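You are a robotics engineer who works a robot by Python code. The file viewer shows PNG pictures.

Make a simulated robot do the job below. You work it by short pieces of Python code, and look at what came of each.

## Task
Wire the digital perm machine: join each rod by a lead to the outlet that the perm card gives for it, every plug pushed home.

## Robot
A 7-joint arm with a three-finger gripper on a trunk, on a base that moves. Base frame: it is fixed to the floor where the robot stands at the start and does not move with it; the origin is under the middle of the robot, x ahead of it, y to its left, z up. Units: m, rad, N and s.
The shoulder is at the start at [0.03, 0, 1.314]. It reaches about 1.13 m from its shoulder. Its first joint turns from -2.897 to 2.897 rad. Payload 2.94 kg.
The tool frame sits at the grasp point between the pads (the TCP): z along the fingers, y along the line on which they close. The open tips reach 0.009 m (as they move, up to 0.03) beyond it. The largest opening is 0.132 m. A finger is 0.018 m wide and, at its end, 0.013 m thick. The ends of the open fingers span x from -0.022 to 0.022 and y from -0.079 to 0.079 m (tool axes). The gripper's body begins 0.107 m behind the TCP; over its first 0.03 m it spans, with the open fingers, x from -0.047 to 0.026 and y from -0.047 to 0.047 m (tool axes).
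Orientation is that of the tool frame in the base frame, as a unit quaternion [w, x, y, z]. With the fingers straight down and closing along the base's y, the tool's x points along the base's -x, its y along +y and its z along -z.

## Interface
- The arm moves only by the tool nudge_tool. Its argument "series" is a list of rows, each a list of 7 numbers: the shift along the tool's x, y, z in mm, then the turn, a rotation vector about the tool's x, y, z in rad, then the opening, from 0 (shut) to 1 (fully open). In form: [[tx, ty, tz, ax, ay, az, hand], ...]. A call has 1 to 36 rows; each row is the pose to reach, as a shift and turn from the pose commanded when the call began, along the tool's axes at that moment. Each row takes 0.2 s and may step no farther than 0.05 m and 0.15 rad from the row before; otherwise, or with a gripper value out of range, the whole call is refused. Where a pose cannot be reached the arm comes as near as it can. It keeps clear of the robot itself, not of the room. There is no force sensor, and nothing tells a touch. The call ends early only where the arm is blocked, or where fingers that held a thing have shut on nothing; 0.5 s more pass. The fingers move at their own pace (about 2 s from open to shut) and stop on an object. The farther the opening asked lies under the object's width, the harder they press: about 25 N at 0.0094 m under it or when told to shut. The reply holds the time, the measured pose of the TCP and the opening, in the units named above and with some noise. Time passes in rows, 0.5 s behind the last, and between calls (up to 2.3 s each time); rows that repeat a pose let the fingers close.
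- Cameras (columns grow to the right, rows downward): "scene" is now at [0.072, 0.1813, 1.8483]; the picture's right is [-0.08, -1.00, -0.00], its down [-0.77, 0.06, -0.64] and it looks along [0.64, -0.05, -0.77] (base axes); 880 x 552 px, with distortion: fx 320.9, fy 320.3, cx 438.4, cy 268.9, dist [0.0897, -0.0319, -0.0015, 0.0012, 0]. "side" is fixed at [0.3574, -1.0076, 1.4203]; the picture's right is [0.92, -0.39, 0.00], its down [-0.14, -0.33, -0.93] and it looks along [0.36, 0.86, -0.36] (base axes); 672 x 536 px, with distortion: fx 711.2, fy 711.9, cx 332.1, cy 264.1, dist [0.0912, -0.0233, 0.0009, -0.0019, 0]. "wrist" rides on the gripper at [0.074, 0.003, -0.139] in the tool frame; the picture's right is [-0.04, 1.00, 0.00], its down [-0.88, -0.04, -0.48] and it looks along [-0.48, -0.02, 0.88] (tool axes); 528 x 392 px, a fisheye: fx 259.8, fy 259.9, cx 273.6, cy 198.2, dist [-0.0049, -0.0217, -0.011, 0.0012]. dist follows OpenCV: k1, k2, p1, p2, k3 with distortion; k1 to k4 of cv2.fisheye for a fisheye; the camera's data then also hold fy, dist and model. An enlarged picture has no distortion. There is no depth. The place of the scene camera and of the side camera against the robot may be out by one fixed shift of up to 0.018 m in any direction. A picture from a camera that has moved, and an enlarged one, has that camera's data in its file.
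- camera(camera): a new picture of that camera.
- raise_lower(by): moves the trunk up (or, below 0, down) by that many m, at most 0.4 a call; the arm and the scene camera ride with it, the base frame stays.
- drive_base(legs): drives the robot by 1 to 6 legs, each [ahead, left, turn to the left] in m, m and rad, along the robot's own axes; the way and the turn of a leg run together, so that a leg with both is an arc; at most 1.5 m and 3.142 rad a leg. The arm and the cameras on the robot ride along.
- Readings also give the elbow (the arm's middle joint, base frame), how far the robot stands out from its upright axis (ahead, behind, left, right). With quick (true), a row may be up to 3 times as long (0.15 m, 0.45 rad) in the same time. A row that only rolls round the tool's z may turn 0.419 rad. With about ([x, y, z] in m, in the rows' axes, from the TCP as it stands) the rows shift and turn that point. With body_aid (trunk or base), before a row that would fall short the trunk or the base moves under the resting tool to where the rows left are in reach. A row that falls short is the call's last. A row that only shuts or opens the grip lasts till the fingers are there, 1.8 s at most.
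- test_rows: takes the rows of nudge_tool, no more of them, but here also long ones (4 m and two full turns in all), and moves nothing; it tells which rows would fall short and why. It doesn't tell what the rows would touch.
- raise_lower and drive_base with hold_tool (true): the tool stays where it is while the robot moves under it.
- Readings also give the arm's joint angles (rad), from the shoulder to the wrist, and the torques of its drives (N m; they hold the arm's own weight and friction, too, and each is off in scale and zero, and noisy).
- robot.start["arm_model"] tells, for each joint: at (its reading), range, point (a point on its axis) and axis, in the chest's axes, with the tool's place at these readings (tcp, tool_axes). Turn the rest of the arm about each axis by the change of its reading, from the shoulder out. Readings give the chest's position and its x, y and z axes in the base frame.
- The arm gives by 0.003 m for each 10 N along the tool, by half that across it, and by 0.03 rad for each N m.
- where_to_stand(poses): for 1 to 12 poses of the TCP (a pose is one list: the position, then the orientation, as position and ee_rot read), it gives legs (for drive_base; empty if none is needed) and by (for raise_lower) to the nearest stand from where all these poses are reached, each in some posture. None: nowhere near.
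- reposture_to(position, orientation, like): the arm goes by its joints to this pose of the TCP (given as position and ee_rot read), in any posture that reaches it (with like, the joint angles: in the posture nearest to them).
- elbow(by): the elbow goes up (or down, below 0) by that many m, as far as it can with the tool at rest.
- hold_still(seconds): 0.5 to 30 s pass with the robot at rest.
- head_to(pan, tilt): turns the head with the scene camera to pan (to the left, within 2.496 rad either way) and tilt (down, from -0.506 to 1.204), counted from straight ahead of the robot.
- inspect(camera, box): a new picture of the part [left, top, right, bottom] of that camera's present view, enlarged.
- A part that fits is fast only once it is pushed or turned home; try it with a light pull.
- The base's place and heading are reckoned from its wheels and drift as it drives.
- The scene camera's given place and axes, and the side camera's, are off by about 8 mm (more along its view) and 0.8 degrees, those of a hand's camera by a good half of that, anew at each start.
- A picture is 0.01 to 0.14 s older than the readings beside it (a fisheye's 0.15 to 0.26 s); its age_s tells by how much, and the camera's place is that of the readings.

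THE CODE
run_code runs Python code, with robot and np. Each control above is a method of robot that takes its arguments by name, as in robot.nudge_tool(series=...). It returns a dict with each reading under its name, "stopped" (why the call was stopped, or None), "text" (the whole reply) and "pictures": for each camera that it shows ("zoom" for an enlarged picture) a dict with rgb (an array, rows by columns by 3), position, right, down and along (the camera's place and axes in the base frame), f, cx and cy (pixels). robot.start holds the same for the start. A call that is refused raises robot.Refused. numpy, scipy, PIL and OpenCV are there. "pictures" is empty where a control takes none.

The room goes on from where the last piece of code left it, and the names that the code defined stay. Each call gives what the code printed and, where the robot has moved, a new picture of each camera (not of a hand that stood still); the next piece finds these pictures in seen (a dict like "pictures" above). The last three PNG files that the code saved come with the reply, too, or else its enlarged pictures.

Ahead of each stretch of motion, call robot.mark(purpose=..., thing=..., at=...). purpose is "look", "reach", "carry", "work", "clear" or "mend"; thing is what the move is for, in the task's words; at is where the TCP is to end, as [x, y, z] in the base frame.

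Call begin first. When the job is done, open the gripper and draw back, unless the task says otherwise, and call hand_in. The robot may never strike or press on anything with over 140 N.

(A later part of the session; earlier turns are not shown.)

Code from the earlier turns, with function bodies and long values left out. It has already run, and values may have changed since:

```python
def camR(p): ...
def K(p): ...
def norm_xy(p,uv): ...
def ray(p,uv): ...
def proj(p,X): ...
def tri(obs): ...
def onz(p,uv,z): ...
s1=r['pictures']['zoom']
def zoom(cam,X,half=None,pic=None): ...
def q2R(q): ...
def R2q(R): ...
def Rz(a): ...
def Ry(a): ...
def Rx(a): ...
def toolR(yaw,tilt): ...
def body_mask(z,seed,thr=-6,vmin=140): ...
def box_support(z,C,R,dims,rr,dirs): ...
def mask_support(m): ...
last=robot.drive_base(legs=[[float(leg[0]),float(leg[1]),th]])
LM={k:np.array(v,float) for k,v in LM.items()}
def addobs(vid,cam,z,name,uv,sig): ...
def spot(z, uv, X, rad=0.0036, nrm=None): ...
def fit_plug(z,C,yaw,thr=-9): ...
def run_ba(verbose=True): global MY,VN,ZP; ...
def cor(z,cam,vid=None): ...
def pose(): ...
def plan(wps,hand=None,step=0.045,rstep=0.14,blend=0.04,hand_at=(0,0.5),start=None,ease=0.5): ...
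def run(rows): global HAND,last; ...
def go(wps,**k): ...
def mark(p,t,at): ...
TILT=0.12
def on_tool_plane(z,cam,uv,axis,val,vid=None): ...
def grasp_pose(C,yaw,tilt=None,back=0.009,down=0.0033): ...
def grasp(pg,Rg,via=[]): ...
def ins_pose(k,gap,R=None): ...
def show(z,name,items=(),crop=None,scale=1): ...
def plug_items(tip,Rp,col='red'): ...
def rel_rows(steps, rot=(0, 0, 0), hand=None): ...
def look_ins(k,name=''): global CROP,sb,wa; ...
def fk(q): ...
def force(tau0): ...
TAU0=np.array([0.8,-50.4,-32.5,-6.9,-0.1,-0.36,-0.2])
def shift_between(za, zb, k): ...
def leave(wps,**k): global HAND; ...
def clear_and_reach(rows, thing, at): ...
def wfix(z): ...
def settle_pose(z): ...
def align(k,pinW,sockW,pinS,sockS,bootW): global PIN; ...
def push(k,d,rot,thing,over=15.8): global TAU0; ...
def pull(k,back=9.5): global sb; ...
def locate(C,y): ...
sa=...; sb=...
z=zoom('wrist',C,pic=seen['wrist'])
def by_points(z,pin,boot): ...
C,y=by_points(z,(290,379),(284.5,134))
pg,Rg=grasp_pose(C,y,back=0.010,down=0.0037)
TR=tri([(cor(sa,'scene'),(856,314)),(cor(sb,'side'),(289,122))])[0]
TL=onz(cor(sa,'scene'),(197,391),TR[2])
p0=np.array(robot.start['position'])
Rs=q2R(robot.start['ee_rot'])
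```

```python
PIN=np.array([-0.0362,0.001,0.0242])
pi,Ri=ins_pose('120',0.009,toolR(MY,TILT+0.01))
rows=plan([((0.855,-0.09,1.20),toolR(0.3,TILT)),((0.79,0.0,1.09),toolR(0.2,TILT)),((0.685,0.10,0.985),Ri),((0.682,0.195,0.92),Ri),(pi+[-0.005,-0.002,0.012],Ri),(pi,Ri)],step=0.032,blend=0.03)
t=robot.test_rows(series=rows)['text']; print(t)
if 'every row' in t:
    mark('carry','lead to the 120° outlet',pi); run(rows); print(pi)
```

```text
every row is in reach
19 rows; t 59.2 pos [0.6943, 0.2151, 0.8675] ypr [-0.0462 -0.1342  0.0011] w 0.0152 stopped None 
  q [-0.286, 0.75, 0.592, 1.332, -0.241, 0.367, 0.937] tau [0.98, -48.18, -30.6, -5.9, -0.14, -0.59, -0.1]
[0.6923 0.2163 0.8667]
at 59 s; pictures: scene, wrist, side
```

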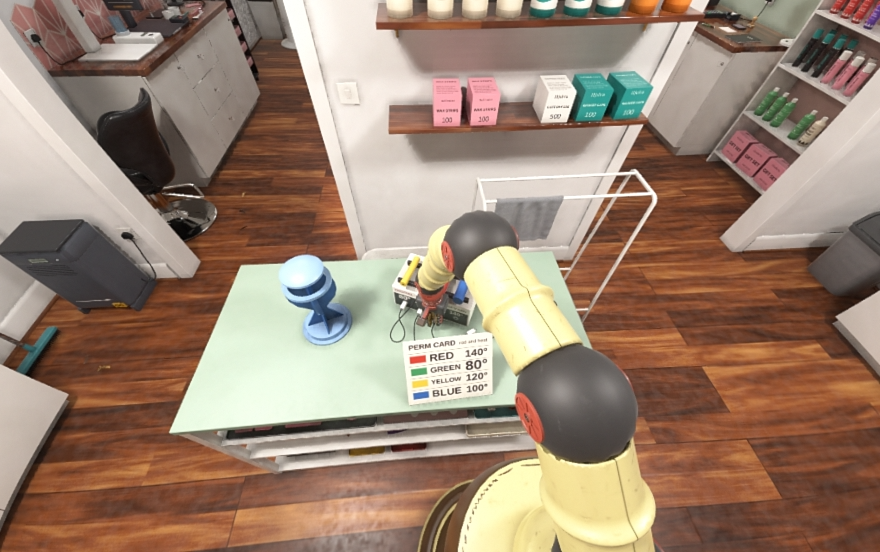

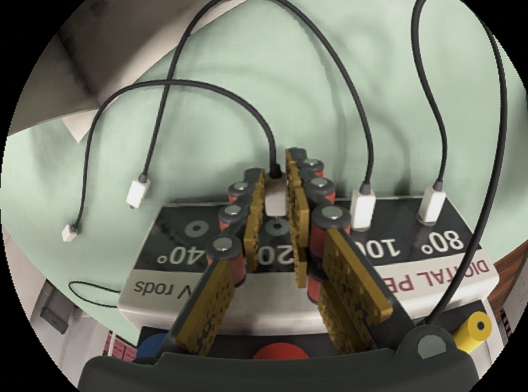

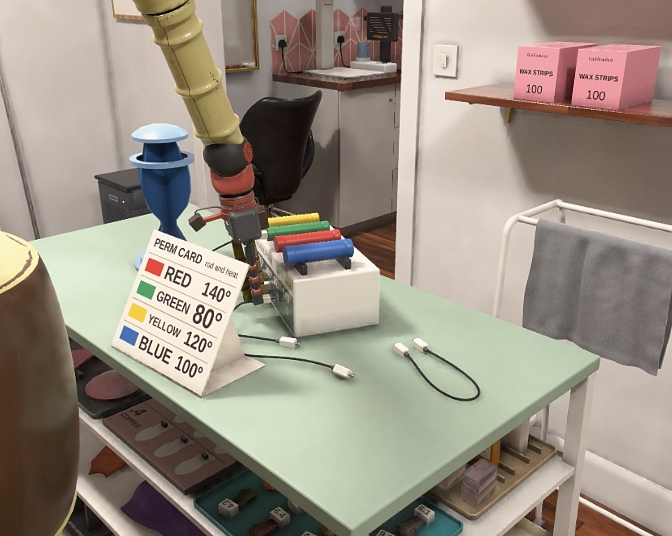

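```python
look_ins('120')
```

```text
at 59 s; pictures: a.png, b.png
```

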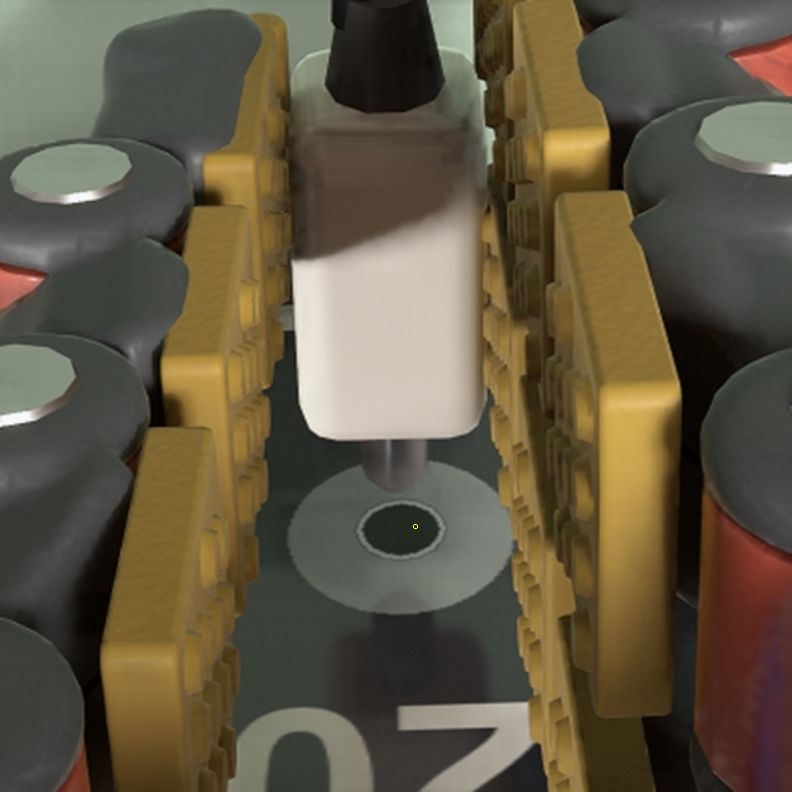

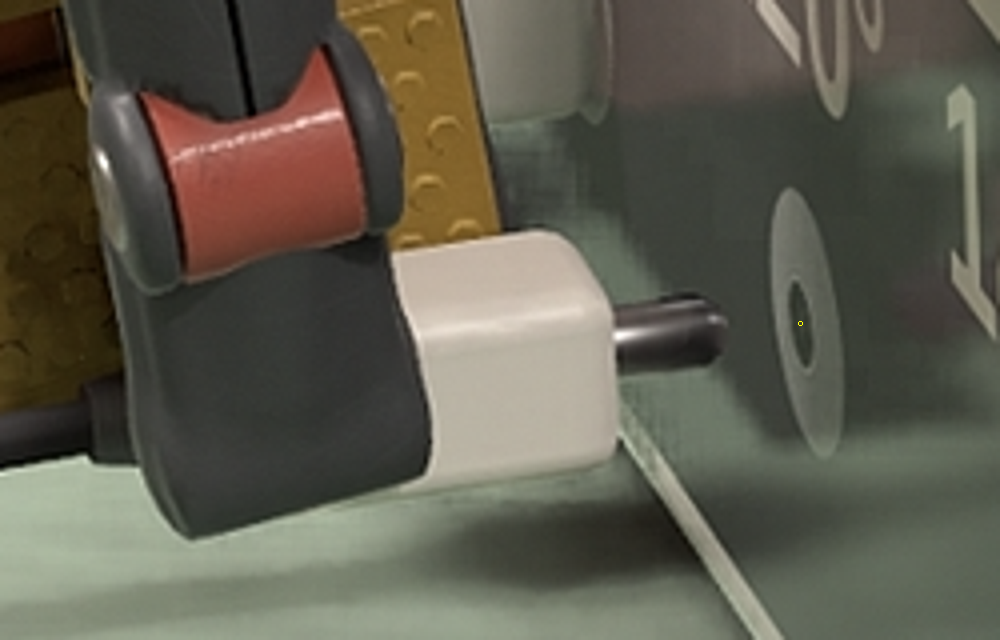

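```python
settle_pose(seen['wrist'])
d,dy=align('120',(394.5,483),(401,529.5),(722,327),(802,323),(385,84))
assert abs(d[1])<3 and abs(d[2])<3
push('120',d,(0,0,dy),'plug into the 120° outlet')
C=onz(cor(seen['side'],'side'),(342,371),ZP); s2=zoom('side',C+[0,0,.015],50); show(s2,'c.png')
```

```text
delta [ 6.1045  0.383  -0.78  ] miss [0.11 0.12] yaw err 0.015 len 0.0398 pin in tool [-0.0365  0.0007  0.0242]
7 rows; t 60.8 pos [0.7096, 0.2162, 0.8657] ypr [-0.0282 -0.1241  0.0017] w 0.0152 stopped None 
  q [-0.265, 0.791, 0.562, 1.293, -0.195, 0.401, 0.852] tau [6.61, -51.17, -37.22, -10.07, -1.32, -2.88, -0.1]
force [12.9 -0.8 -2.6]
at 61 s; pictures: scene, wrist, side, a.png, b.png, c.png
```

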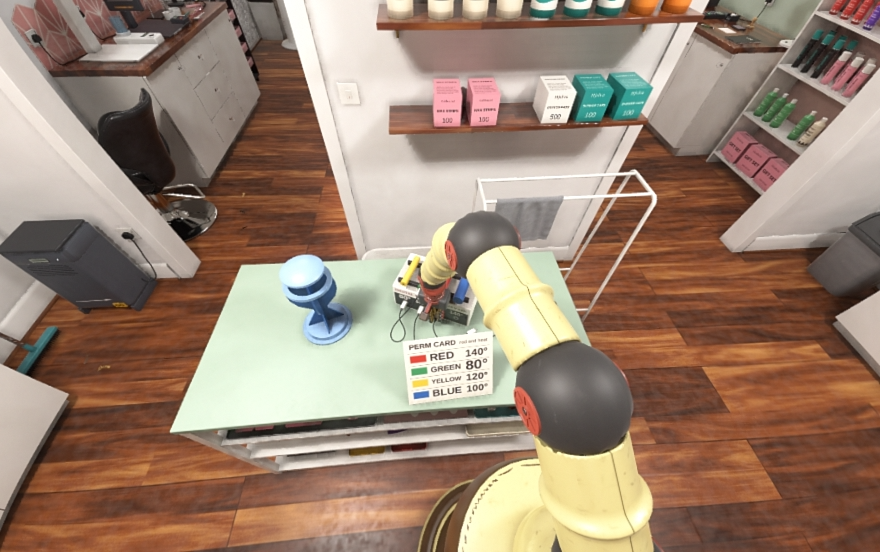

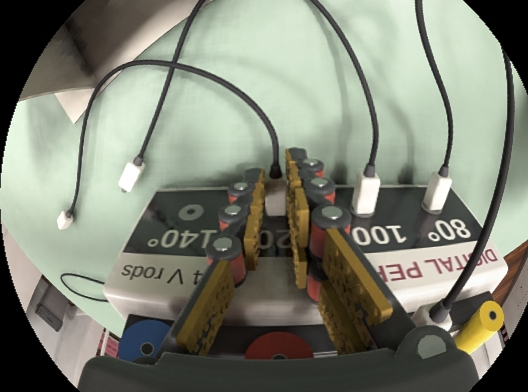

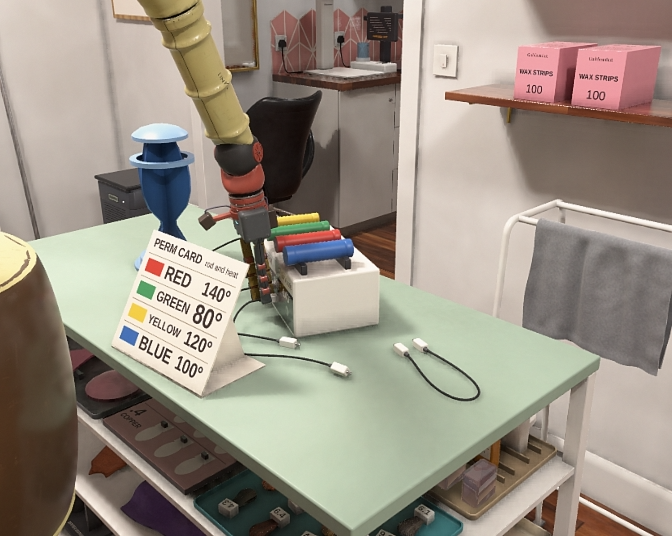

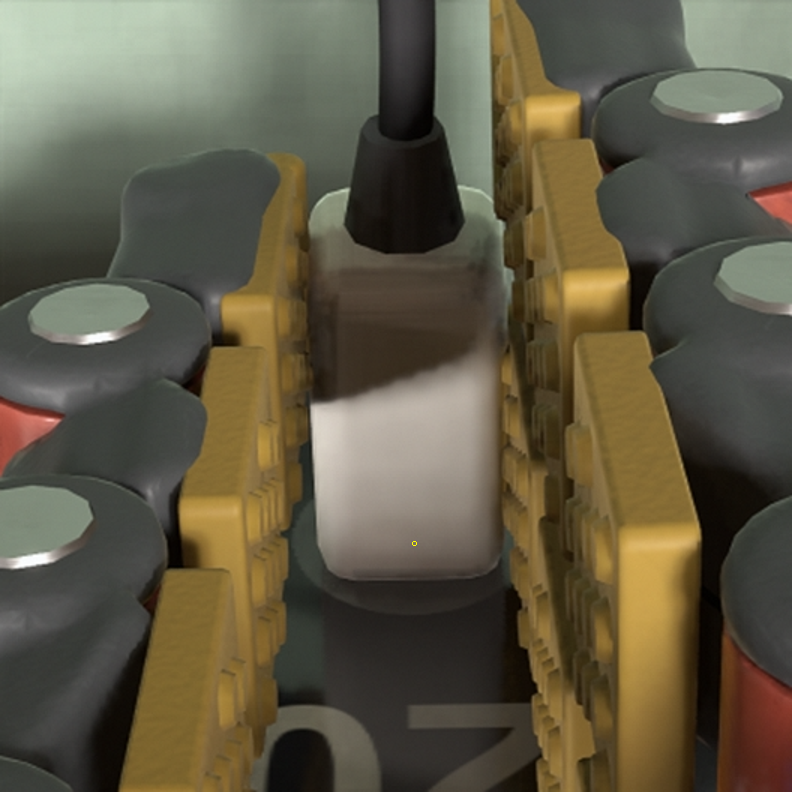

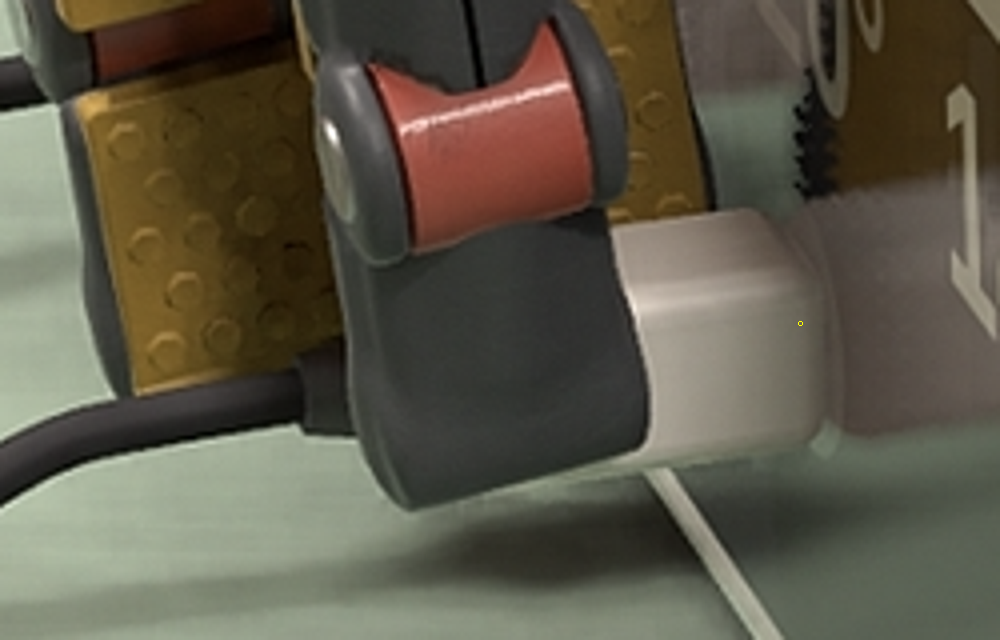

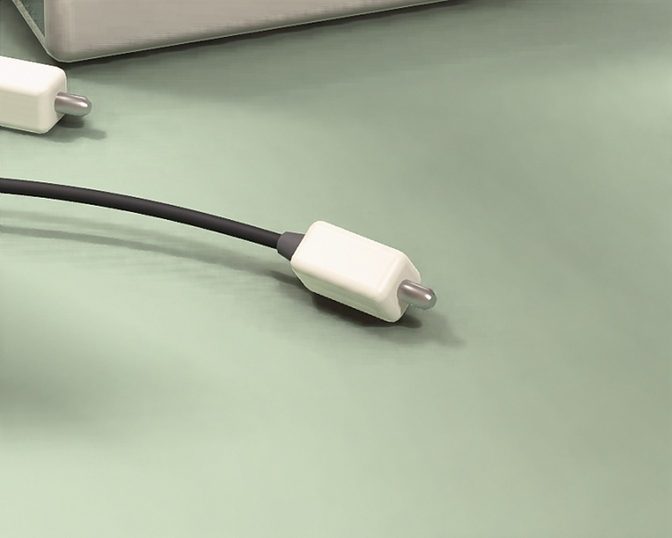

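```python
Pp,e1=tri([(cor(s2,'side'),(431,299)),(cor(seen['wrist'],'wrist'),(59,227))]); Bb,e2=tri([(cor(s2,'side'),(280,243)),(cor(seen['wrist'],'wrist'),(74.5,208))])
print(Pp,Bb,e1,e2,np.linalg.norm(Pp-Bb))
Pp=onz(cor(s2,'side'),(431,299),ZP+0.001); Bb=onz(cor(s2,'side'),(280,243),ZP+0.005); print(Pp,Bb,np.linalg.norm(Pp-Bb))
C=(Pp+Bb)/2; y=np.arctan2(*(Pp-Bb)[[1,0]]); print(C,y)
if pull('120'):
    pg,Rg=grasp_pose(C,y,back=0.01)
    rows=leave([((0.70,0.19,0.95),toolR(-0.1,TILT)),((0.69,0.08,0.955),toolR(-0.4,TILT)),(pg+[-0.012,0.02,0.085],toolR(y+0.1,TILT)),(pg+[0,0,0.035],Rg)],hand=0.034/0.132,hand_at=(0.4,0.6))
    clear_and_reach(rows,'free plug of the lead for the yellow rod',pg)
```

```text
[ 0.7749 -0.0658  0.8191] [ 0.7524 -0.0185  0.8138] [0.0008608230278784965, 0.0008608230278786367] [0.0025007490544233634, 0.0025007490544235165] 0.05258681036052466
[ 0.7776 -0.0613  0.8168] [ 0.7508 -0.0276  0.8208] 0.043180400546084
[ 0.7642 -0.0445  0.8188] -0.8994765549514788
2 rows; t 61.4 pos [0.7093, 0.2162, 0.8653] ypr [-0.0302 -0.136   0.0021] w 0.0152 stopped None 
  q [-0.271, 0.778, 0.572, 1.302, -0.222, 0.382, 0.883] tau [1.15, -45.49, -28.4, -4.77, 0.11, 1.07, -0.27]
pull [-4.1 -3.4  3.8] (np.float64(0.0), np.int64(1), 0.99)
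1 rows; t 62.6 pos [0.7076, 0.2154, 0.8656] ypr [-0.0279 -0.1261 -0.0022] w 0.0279 stopped None 
  q [-0.272, 0.799, 0.527, 1.337, -0.218, 0.38, 0.881] tau [0.6, -48.86, -31.08, -6.37, -0.01, -0.37, -0.25]
10 rows; t 65.8 pos [0.7555, -0.0378, 0.8734] ypr [-0.8993 -0.1172 -0.0034] w 0.034 stopped None 
  q [0.12, 0.677, 0.637, 1.415, -0.293, 0.379, 1.435] tau [1.3, -44.49, -30.13, -5.75, 0.01, -0.35, -0.16]
at 66 s; pictures: scene, wrist, side, 217_zoom.png, 220_zoom.png
```

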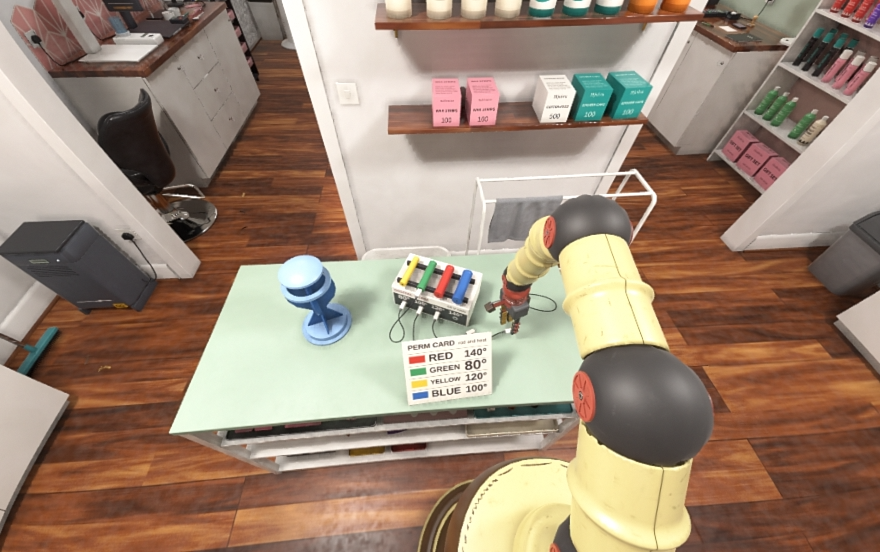

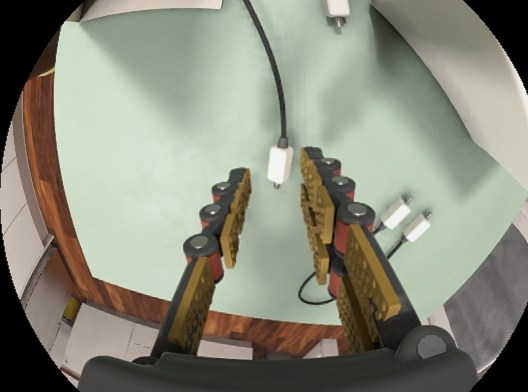

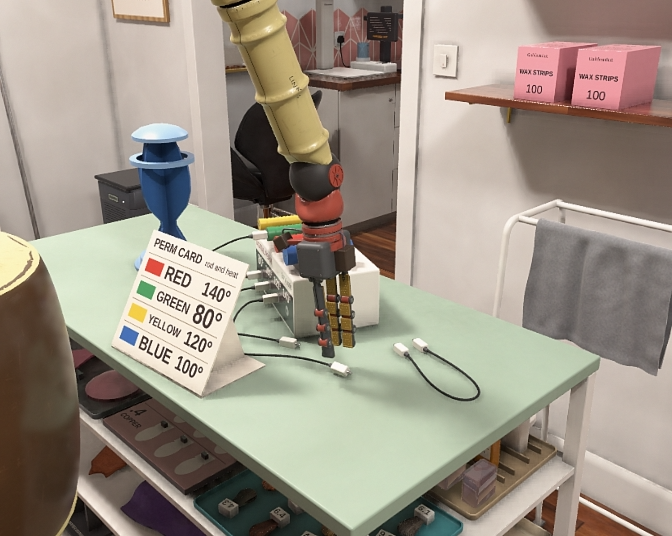

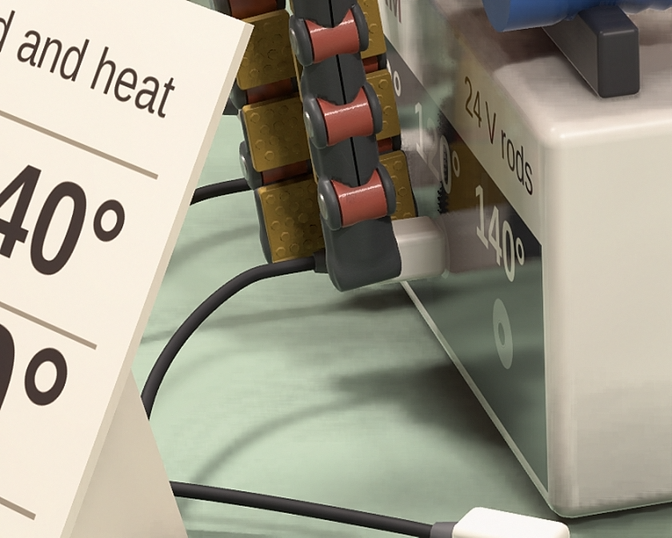

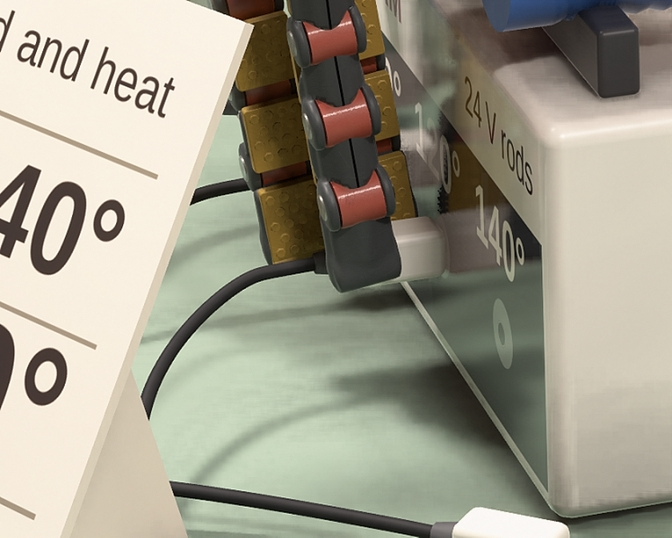

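```python
settle_pose(seen['wrist'])
z=zoom('wrist',C,pic=seen['wrist']); s2=zoom('side',C+[0,0,.02],45,pic=seen['side']); s3=zoom('scene',C+[0,0,.02],30,pic=seen['scene'])
```

```text
at 66 s; pictures: 225_zoom.png, 226_zoom.png, 227_zoom.png
```

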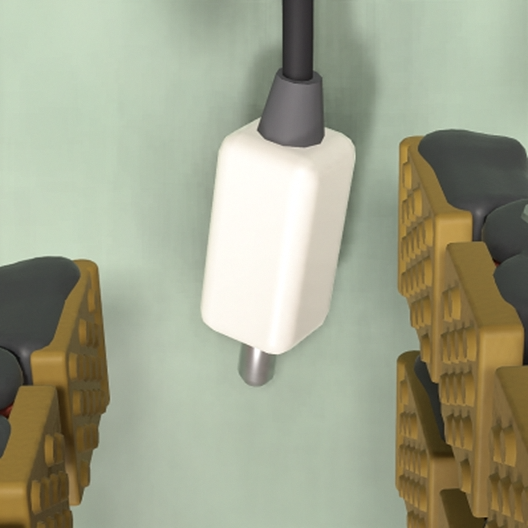

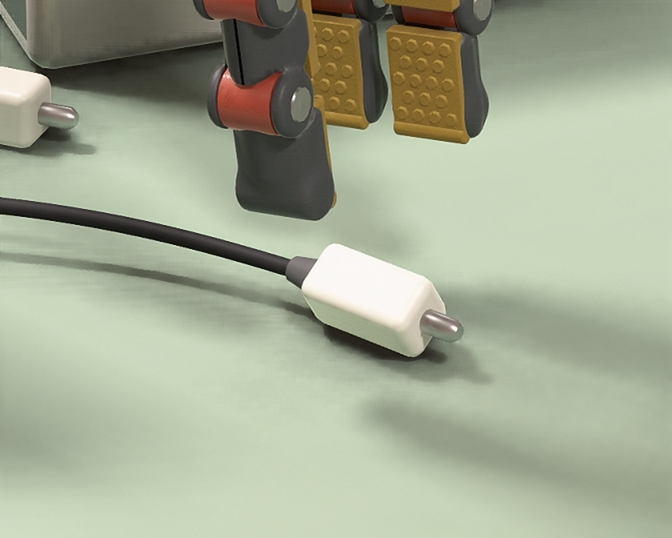

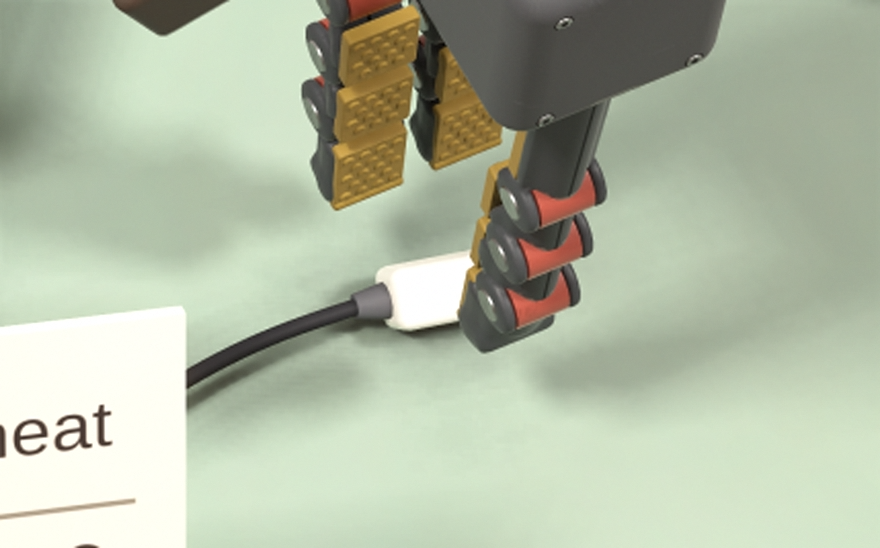

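```python
Pp,e1=tri([(cor(s2,'side'),(458,329)),(wfix(z),(255,381))]); Bb,e2=tri([(cor(s2,'side'),(291,268)),(wfix(z),(298,77))])
ax=(Pp-Bb)/np.linalg.norm(Pp-Bb); print(Pp,Bb,e1,e2,np.linalg.norm(Pp-Bb),'pitch',np.arcsin(ax[2]))
Pp=onz(wfix(z),(255,381),Pp[2]);Bb=onz(wfix(z),(298,77),Bb[2])
C=(Pp+Bb)/2-ax*0.0007; y=np.arctan2(*(Pp-Bb)[[1,0]]); print(C,y)
pg,Rg=grasp_pose([C[0],C[1],ZP],y,back=0.010,down=0.003)
mark('reach','free plug of the lead for the yellow rod',pg); grasp(pg,Rg,via=[(pg+[0,0,0.018],Rg)])
z=zoom('wrist',C); s2=zoom('side',C+[0,0,.02],45)
```

```text
[ 0.7767 -0.0629  0.8183] [ 0.7532 -0.0223  0.8178] [0.0005488740654636466, 0.0005488740654639527] [0.0002836637514325089, 0.0002836637514324402] 0.04684448597736274 pitch 0.010173647560751514
[ 0.7642 -0.0419  0.8181] -1.0514724404551836
5 rows; t 68.0 pos [0.7564, -0.0287, 0.8322] ypr [-1.0491 -0.1194 -0.0026] w 0.0204 stopped None 
  q [0.103, 0.757, 0.66, 1.335, -0.319, 0.375, 1.627] tau [0.92, -45.61, -29.68, -5.31, -0.07, -0.17, -0.21]
at 68 s; pictures: scene, wrist, side, 230_zoom.png, 232_zoom.png
```

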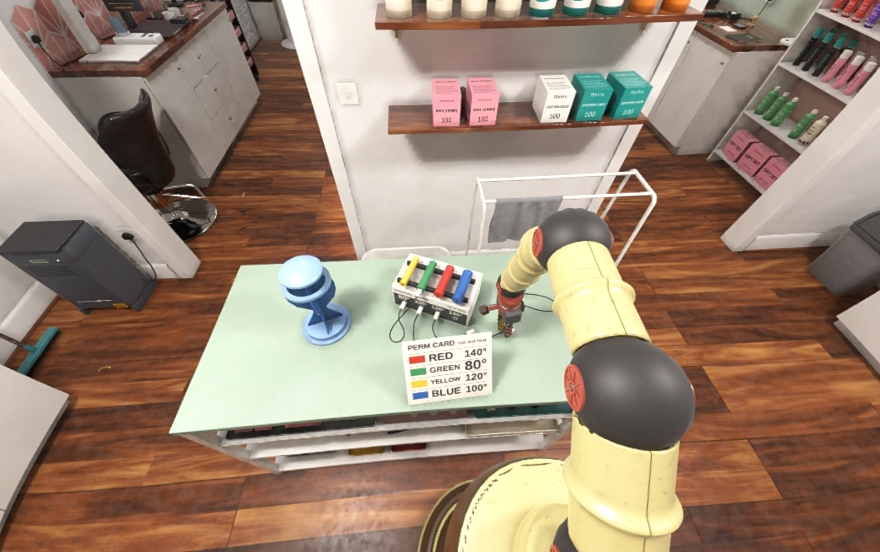

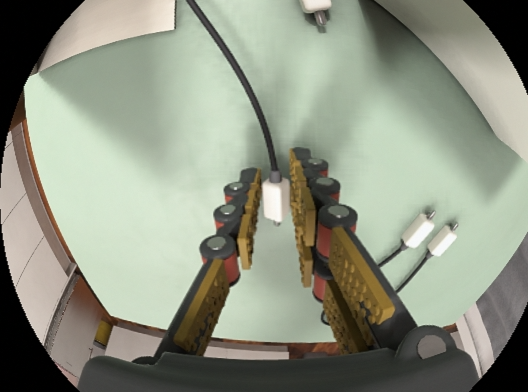

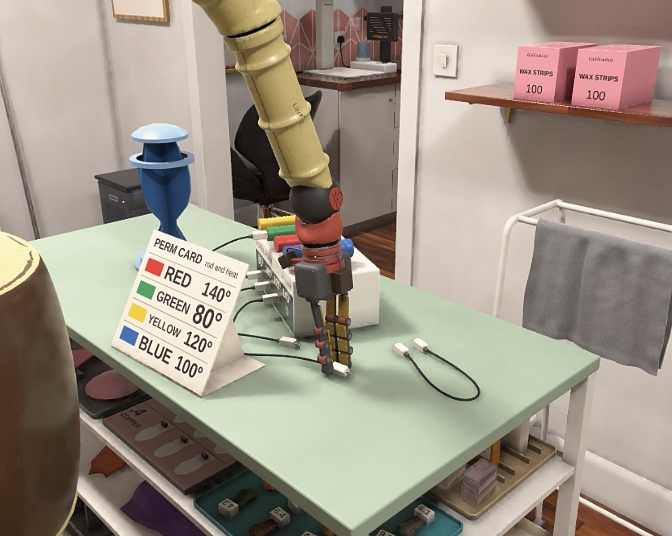

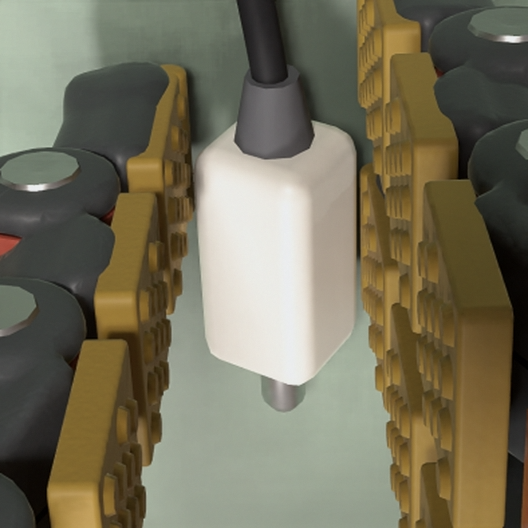

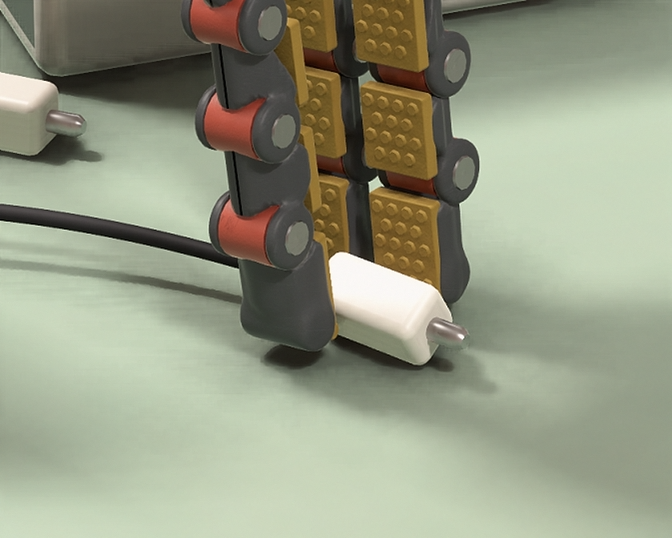

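```python
settle_pose(seen['wrist']); p,R=pose()
Pp,e1=tri([(cor(s2,'side'),(462,337)),(wfix(z),(284,405))]); PIN=R.T@(Pp-p); print(PIN,e1)
pi,Ri=ins_pose('y',0.010,toolR(MY,TILT+0.005))
rows=plan([(p+[-0.008,0.015,0.07],toolR(y+0.1,TILT)),((0.695,0.11,1.0),toolR(-0.4,TILT)),((0.68,0.23,1.03),toolR(-0.05,TILT)),((0.683,0.335,1.025),Ri),(pi+[-0.008,0.001,0.01],Ri),(pi,Ri)],step=0.035,blend=0.028)
t=robot.test_rows(series=rows)['text']; print(t)
if 'every row' in t:
    mark('carry','lead to the yellow rod',pi); run(rows); print(pi)
```

```text
[-0.0369  0.0009  0.0194] [5.585807261179409e-05, 5.585807261185941e-05]
every row is in reach
17 rows; t 72.4 pos [0.6963, 0.347, 0.9755] ypr [-0.0519 -0.1282 -0.0027] w 0.0204 stopped None 
  q [-0.433, 0.77, 0.433, 1.18, -0.155, 0.677, 0.984] tau [1.27, -52.83, -34.76, -8.21, -0.09, -0.58, -0.2]
[0.6971 0.3462 0.972 ]
at 72 s; pictures: scene, wrist, side
```

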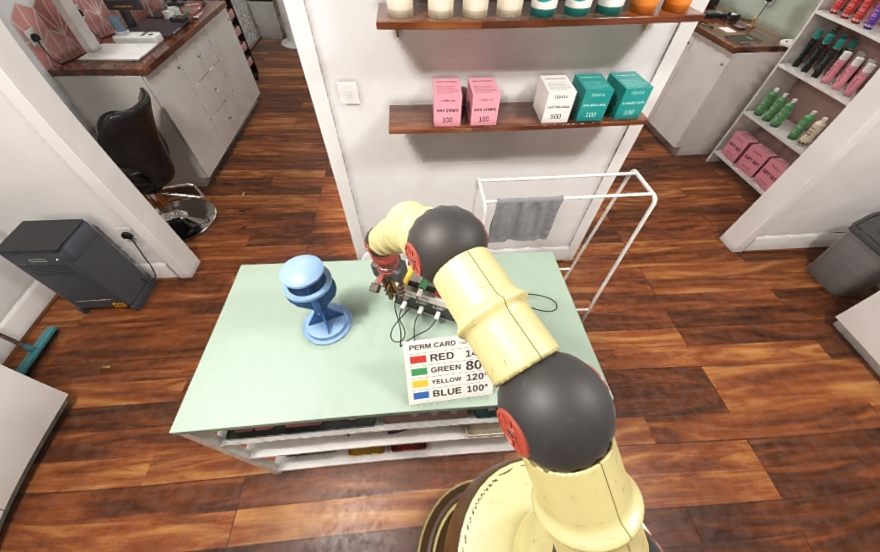

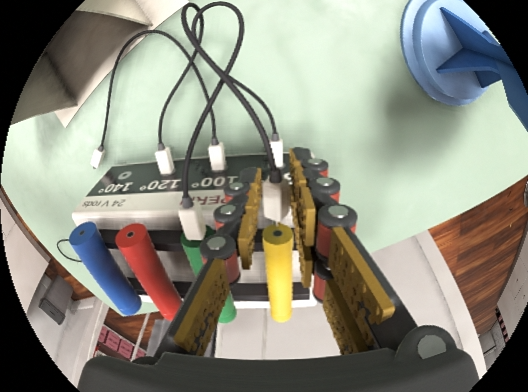

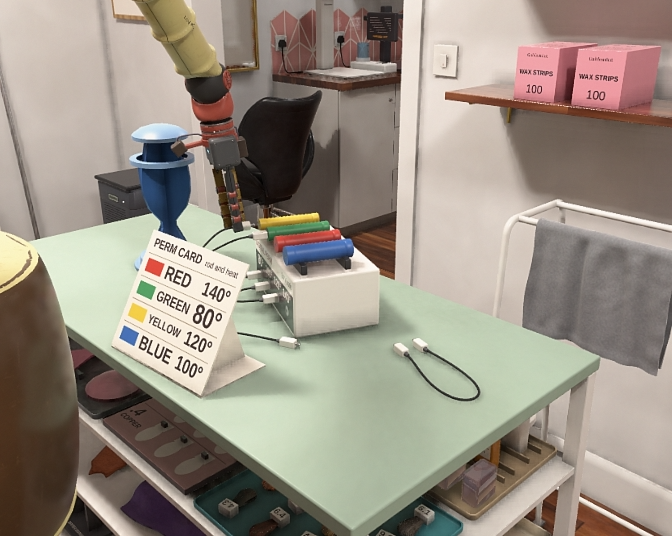

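```python
look_ins('y')
```

```text
at 72 s; pictures: a.png, b.png
```

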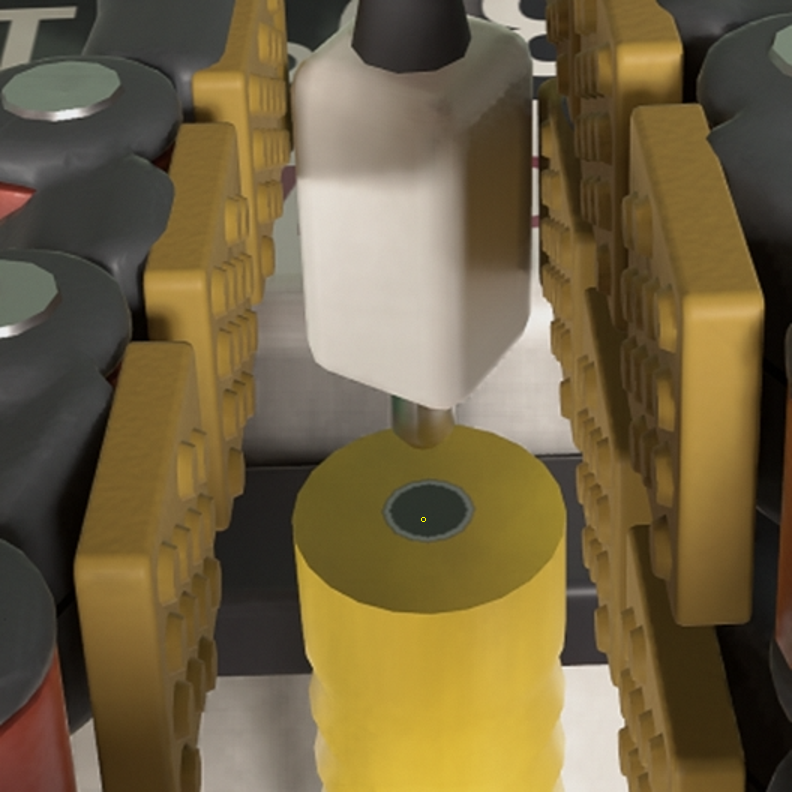

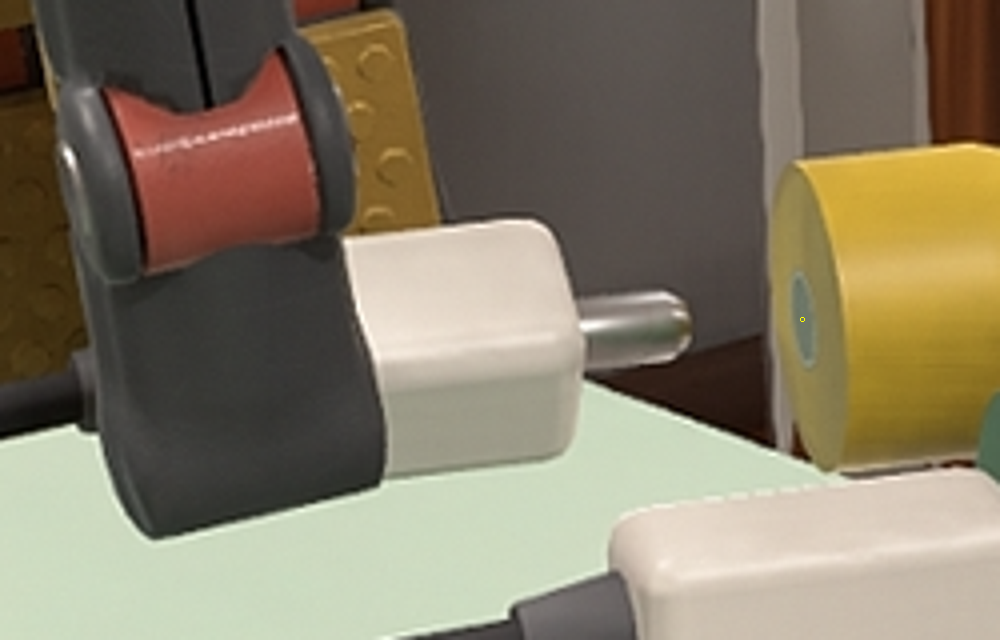

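```python
settle_pose(seen['wrist'])
d,dy=align('y',(423,440),(428.5,511),(689,324),(804,319),(411,46))
assert abs(d[1])<3 and abs(d[2])<3
push('y',d,(0,0,dy),'plug into the yellow rod')
```

```text
delta [ 9.0231  0.1642 -0.6851] miss [0.01 0.03] yaw err 0.014 len 0.0397 pin in tool [-0.0389  0.0007  0.022 ]
7 rows; t 74.2 pos [0.7162, 0.3463, 0.9745] ypr [-0.0318 -0.1142 -0.0042] w 0.0152 stopped None 
  q [-0.403, 0.819, 0.403, 1.126, -0.126, 0.717, 0.909] tau [8.14, -53.55, -38.17, -11.02, -2.64, -3.61, -0.11]
force [16.7  1.  -7.2]
at 74 s; pictures: scene, wrist, side, a.png, b.png
```

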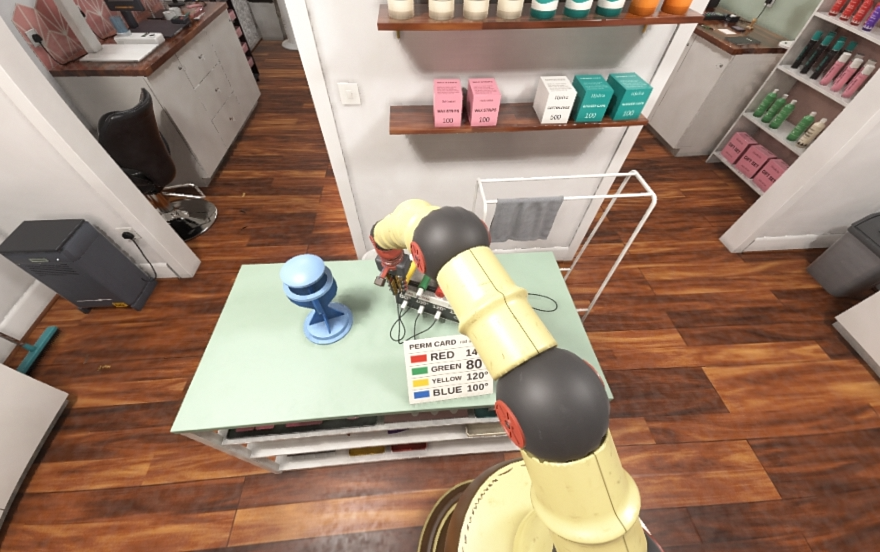

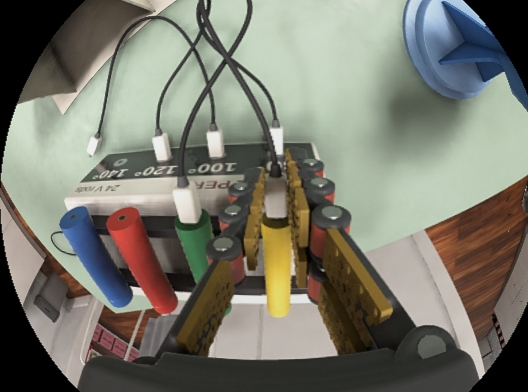

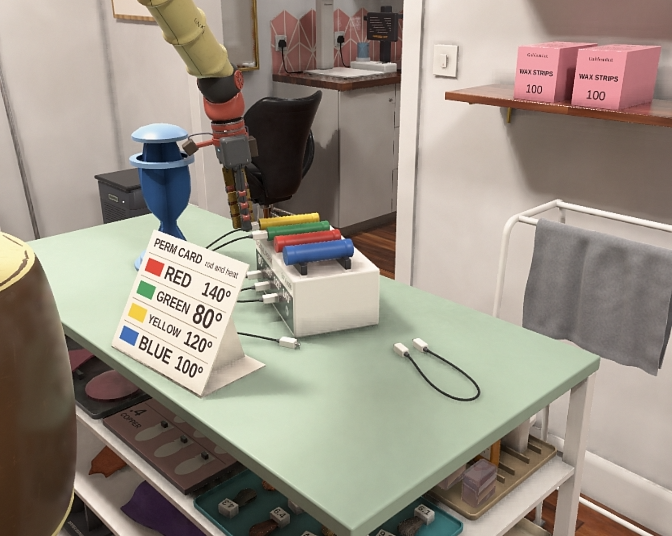

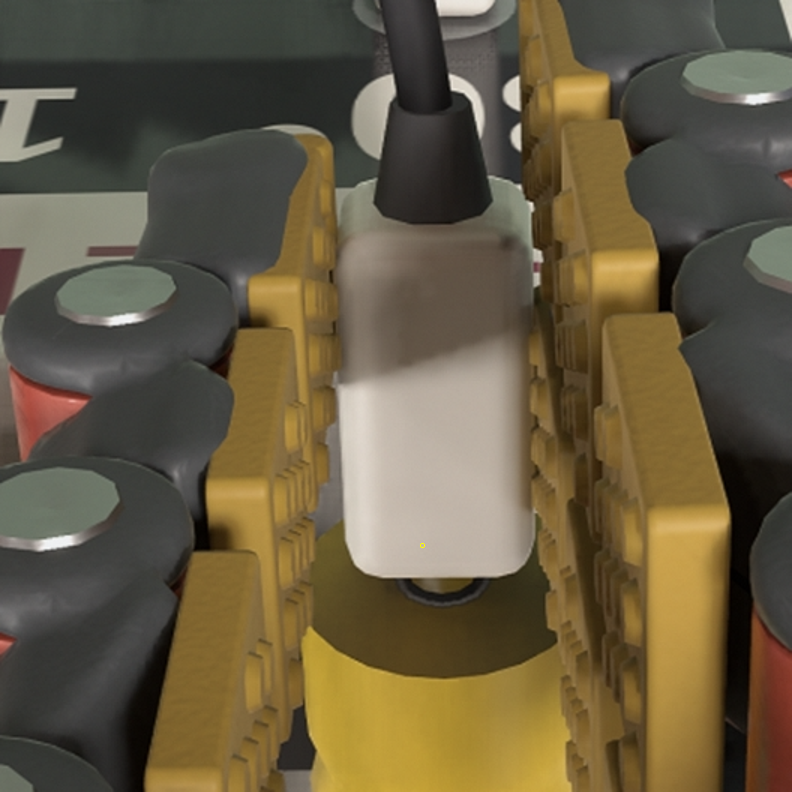

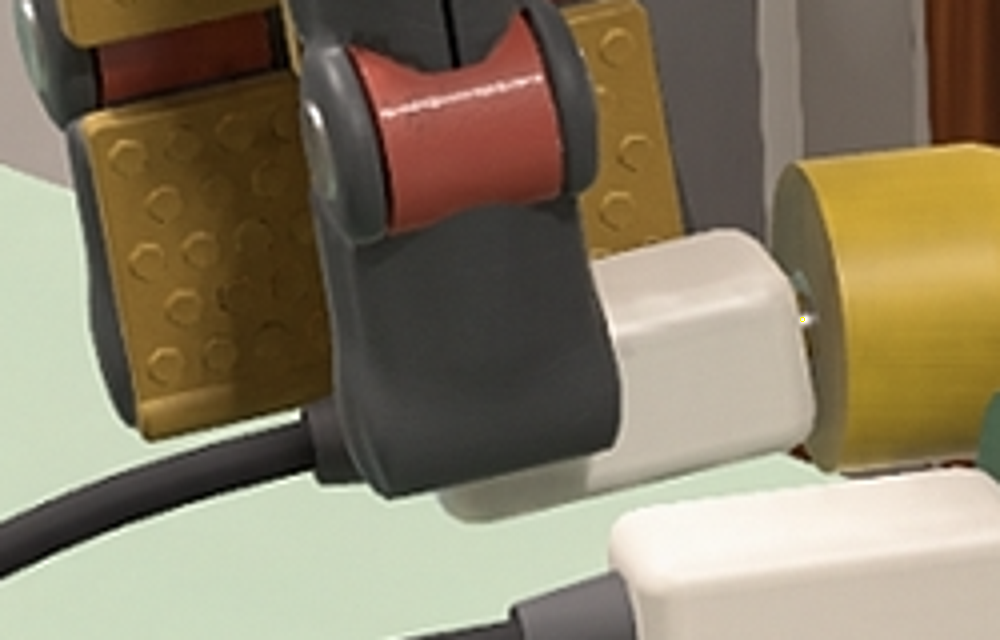

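```python
settle_pose(seen['wrist']); p,R=pose()
PIN=R.T@(LM['y']+[-0.002,0,-0.0008]-p); print(PIN)
mark('mend','plug into the yellow rod',p+[0.004,0,0.005])
rows=rel_rows([(-5,0,0.8)],rot=(0,0.04,0))+rel_rows([(-6.5,0,1.4)],rot=(0,0.10,0))+rel_rows([(-6,0,1.7)],rot=(0,0.138,0))
run(rows); print(force(TAU0))
```

```text
[-0.0259 -0.0006  0.0211]
3 rows; t 75.3 pos [0.7184, 0.3459, 0.9784] ypr [-0.036   0.0101  0.0058] w 0.0152 stopped None 
  q [-0.37, 0.88, 0.325, 1.096, 0.014, 0.838, 0.78] tau [0.73, -55.32, -35.59, -8.17, 0.25, 1.04, -0.11]
[-5.  -3.2  7.5]
at 75 s; pictures: scene, wrist, side
```

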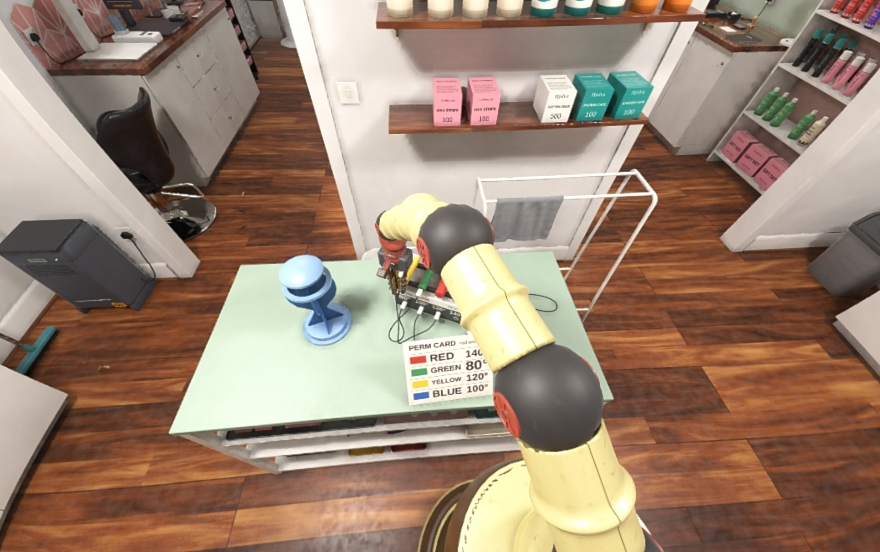

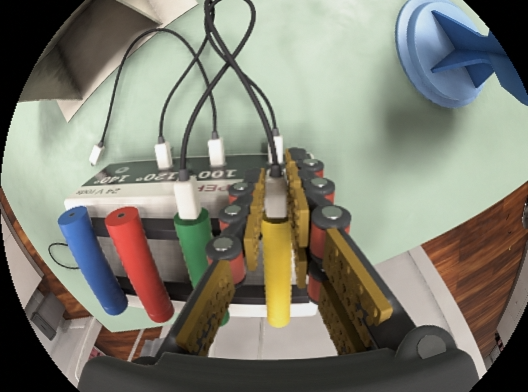

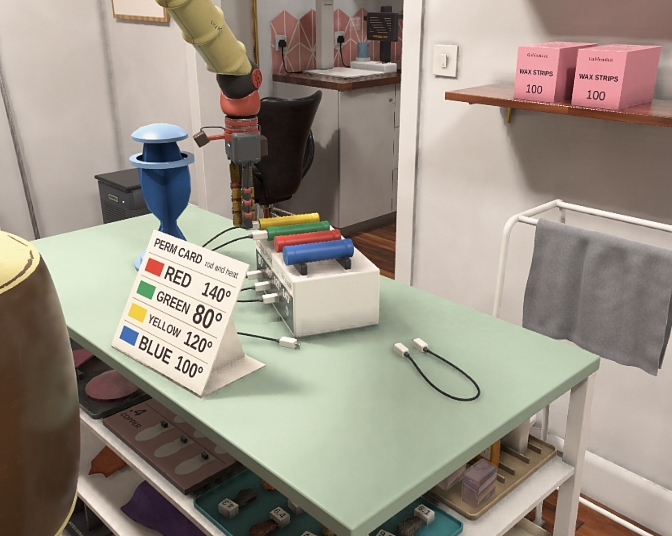

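```python
look_ins('y')
```

```text
at 75 s; pictures: a.png, b.png
```

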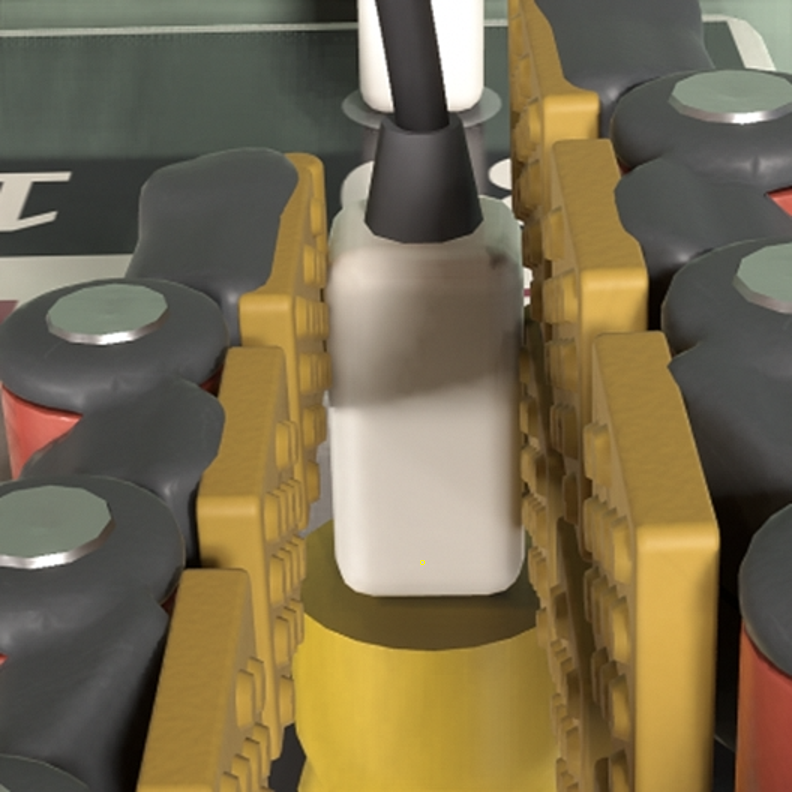

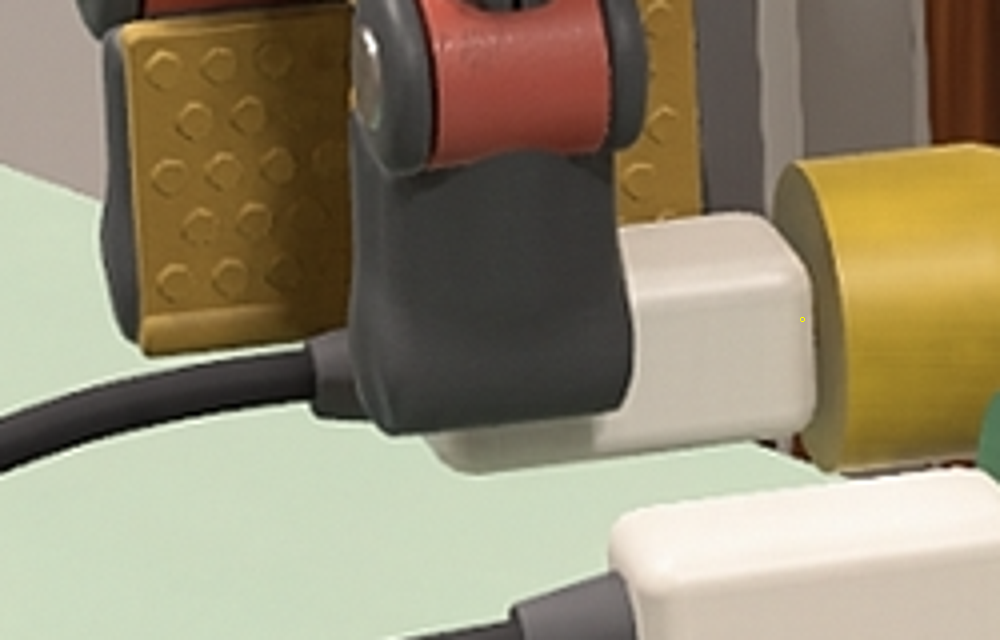

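```python
s_before=sb
mark('work','plug into the yellow rod',pose()[0]+[0.001,0,0])
run(rel_rows([(4,0,-0.2),(7,0,-0.2),(8.5,0,-0.2)])); print(force(TAU0)); look_ins('y'); print(shift_between(s_before,sb,'y'))
```

```text
3 rows; t 76.0 pos [0.7202, 0.3458, 0.9773] ypr [-0.034   0.022   0.0016] w 0.0152 stopped None 
  q [-0.363, 0.899, 0.316, 1.075, 0.024, 0.86, 0.763] tau [7.63, -56.7, -39.66, -11.4, -2.29, -3.62, -0.13]
[13.7  0.2 -2.8]
(np.float64(0.97), np.int64(-2), 0.99)
at 76 s; pictures: scene, wrist, side, a.png, b.png
```

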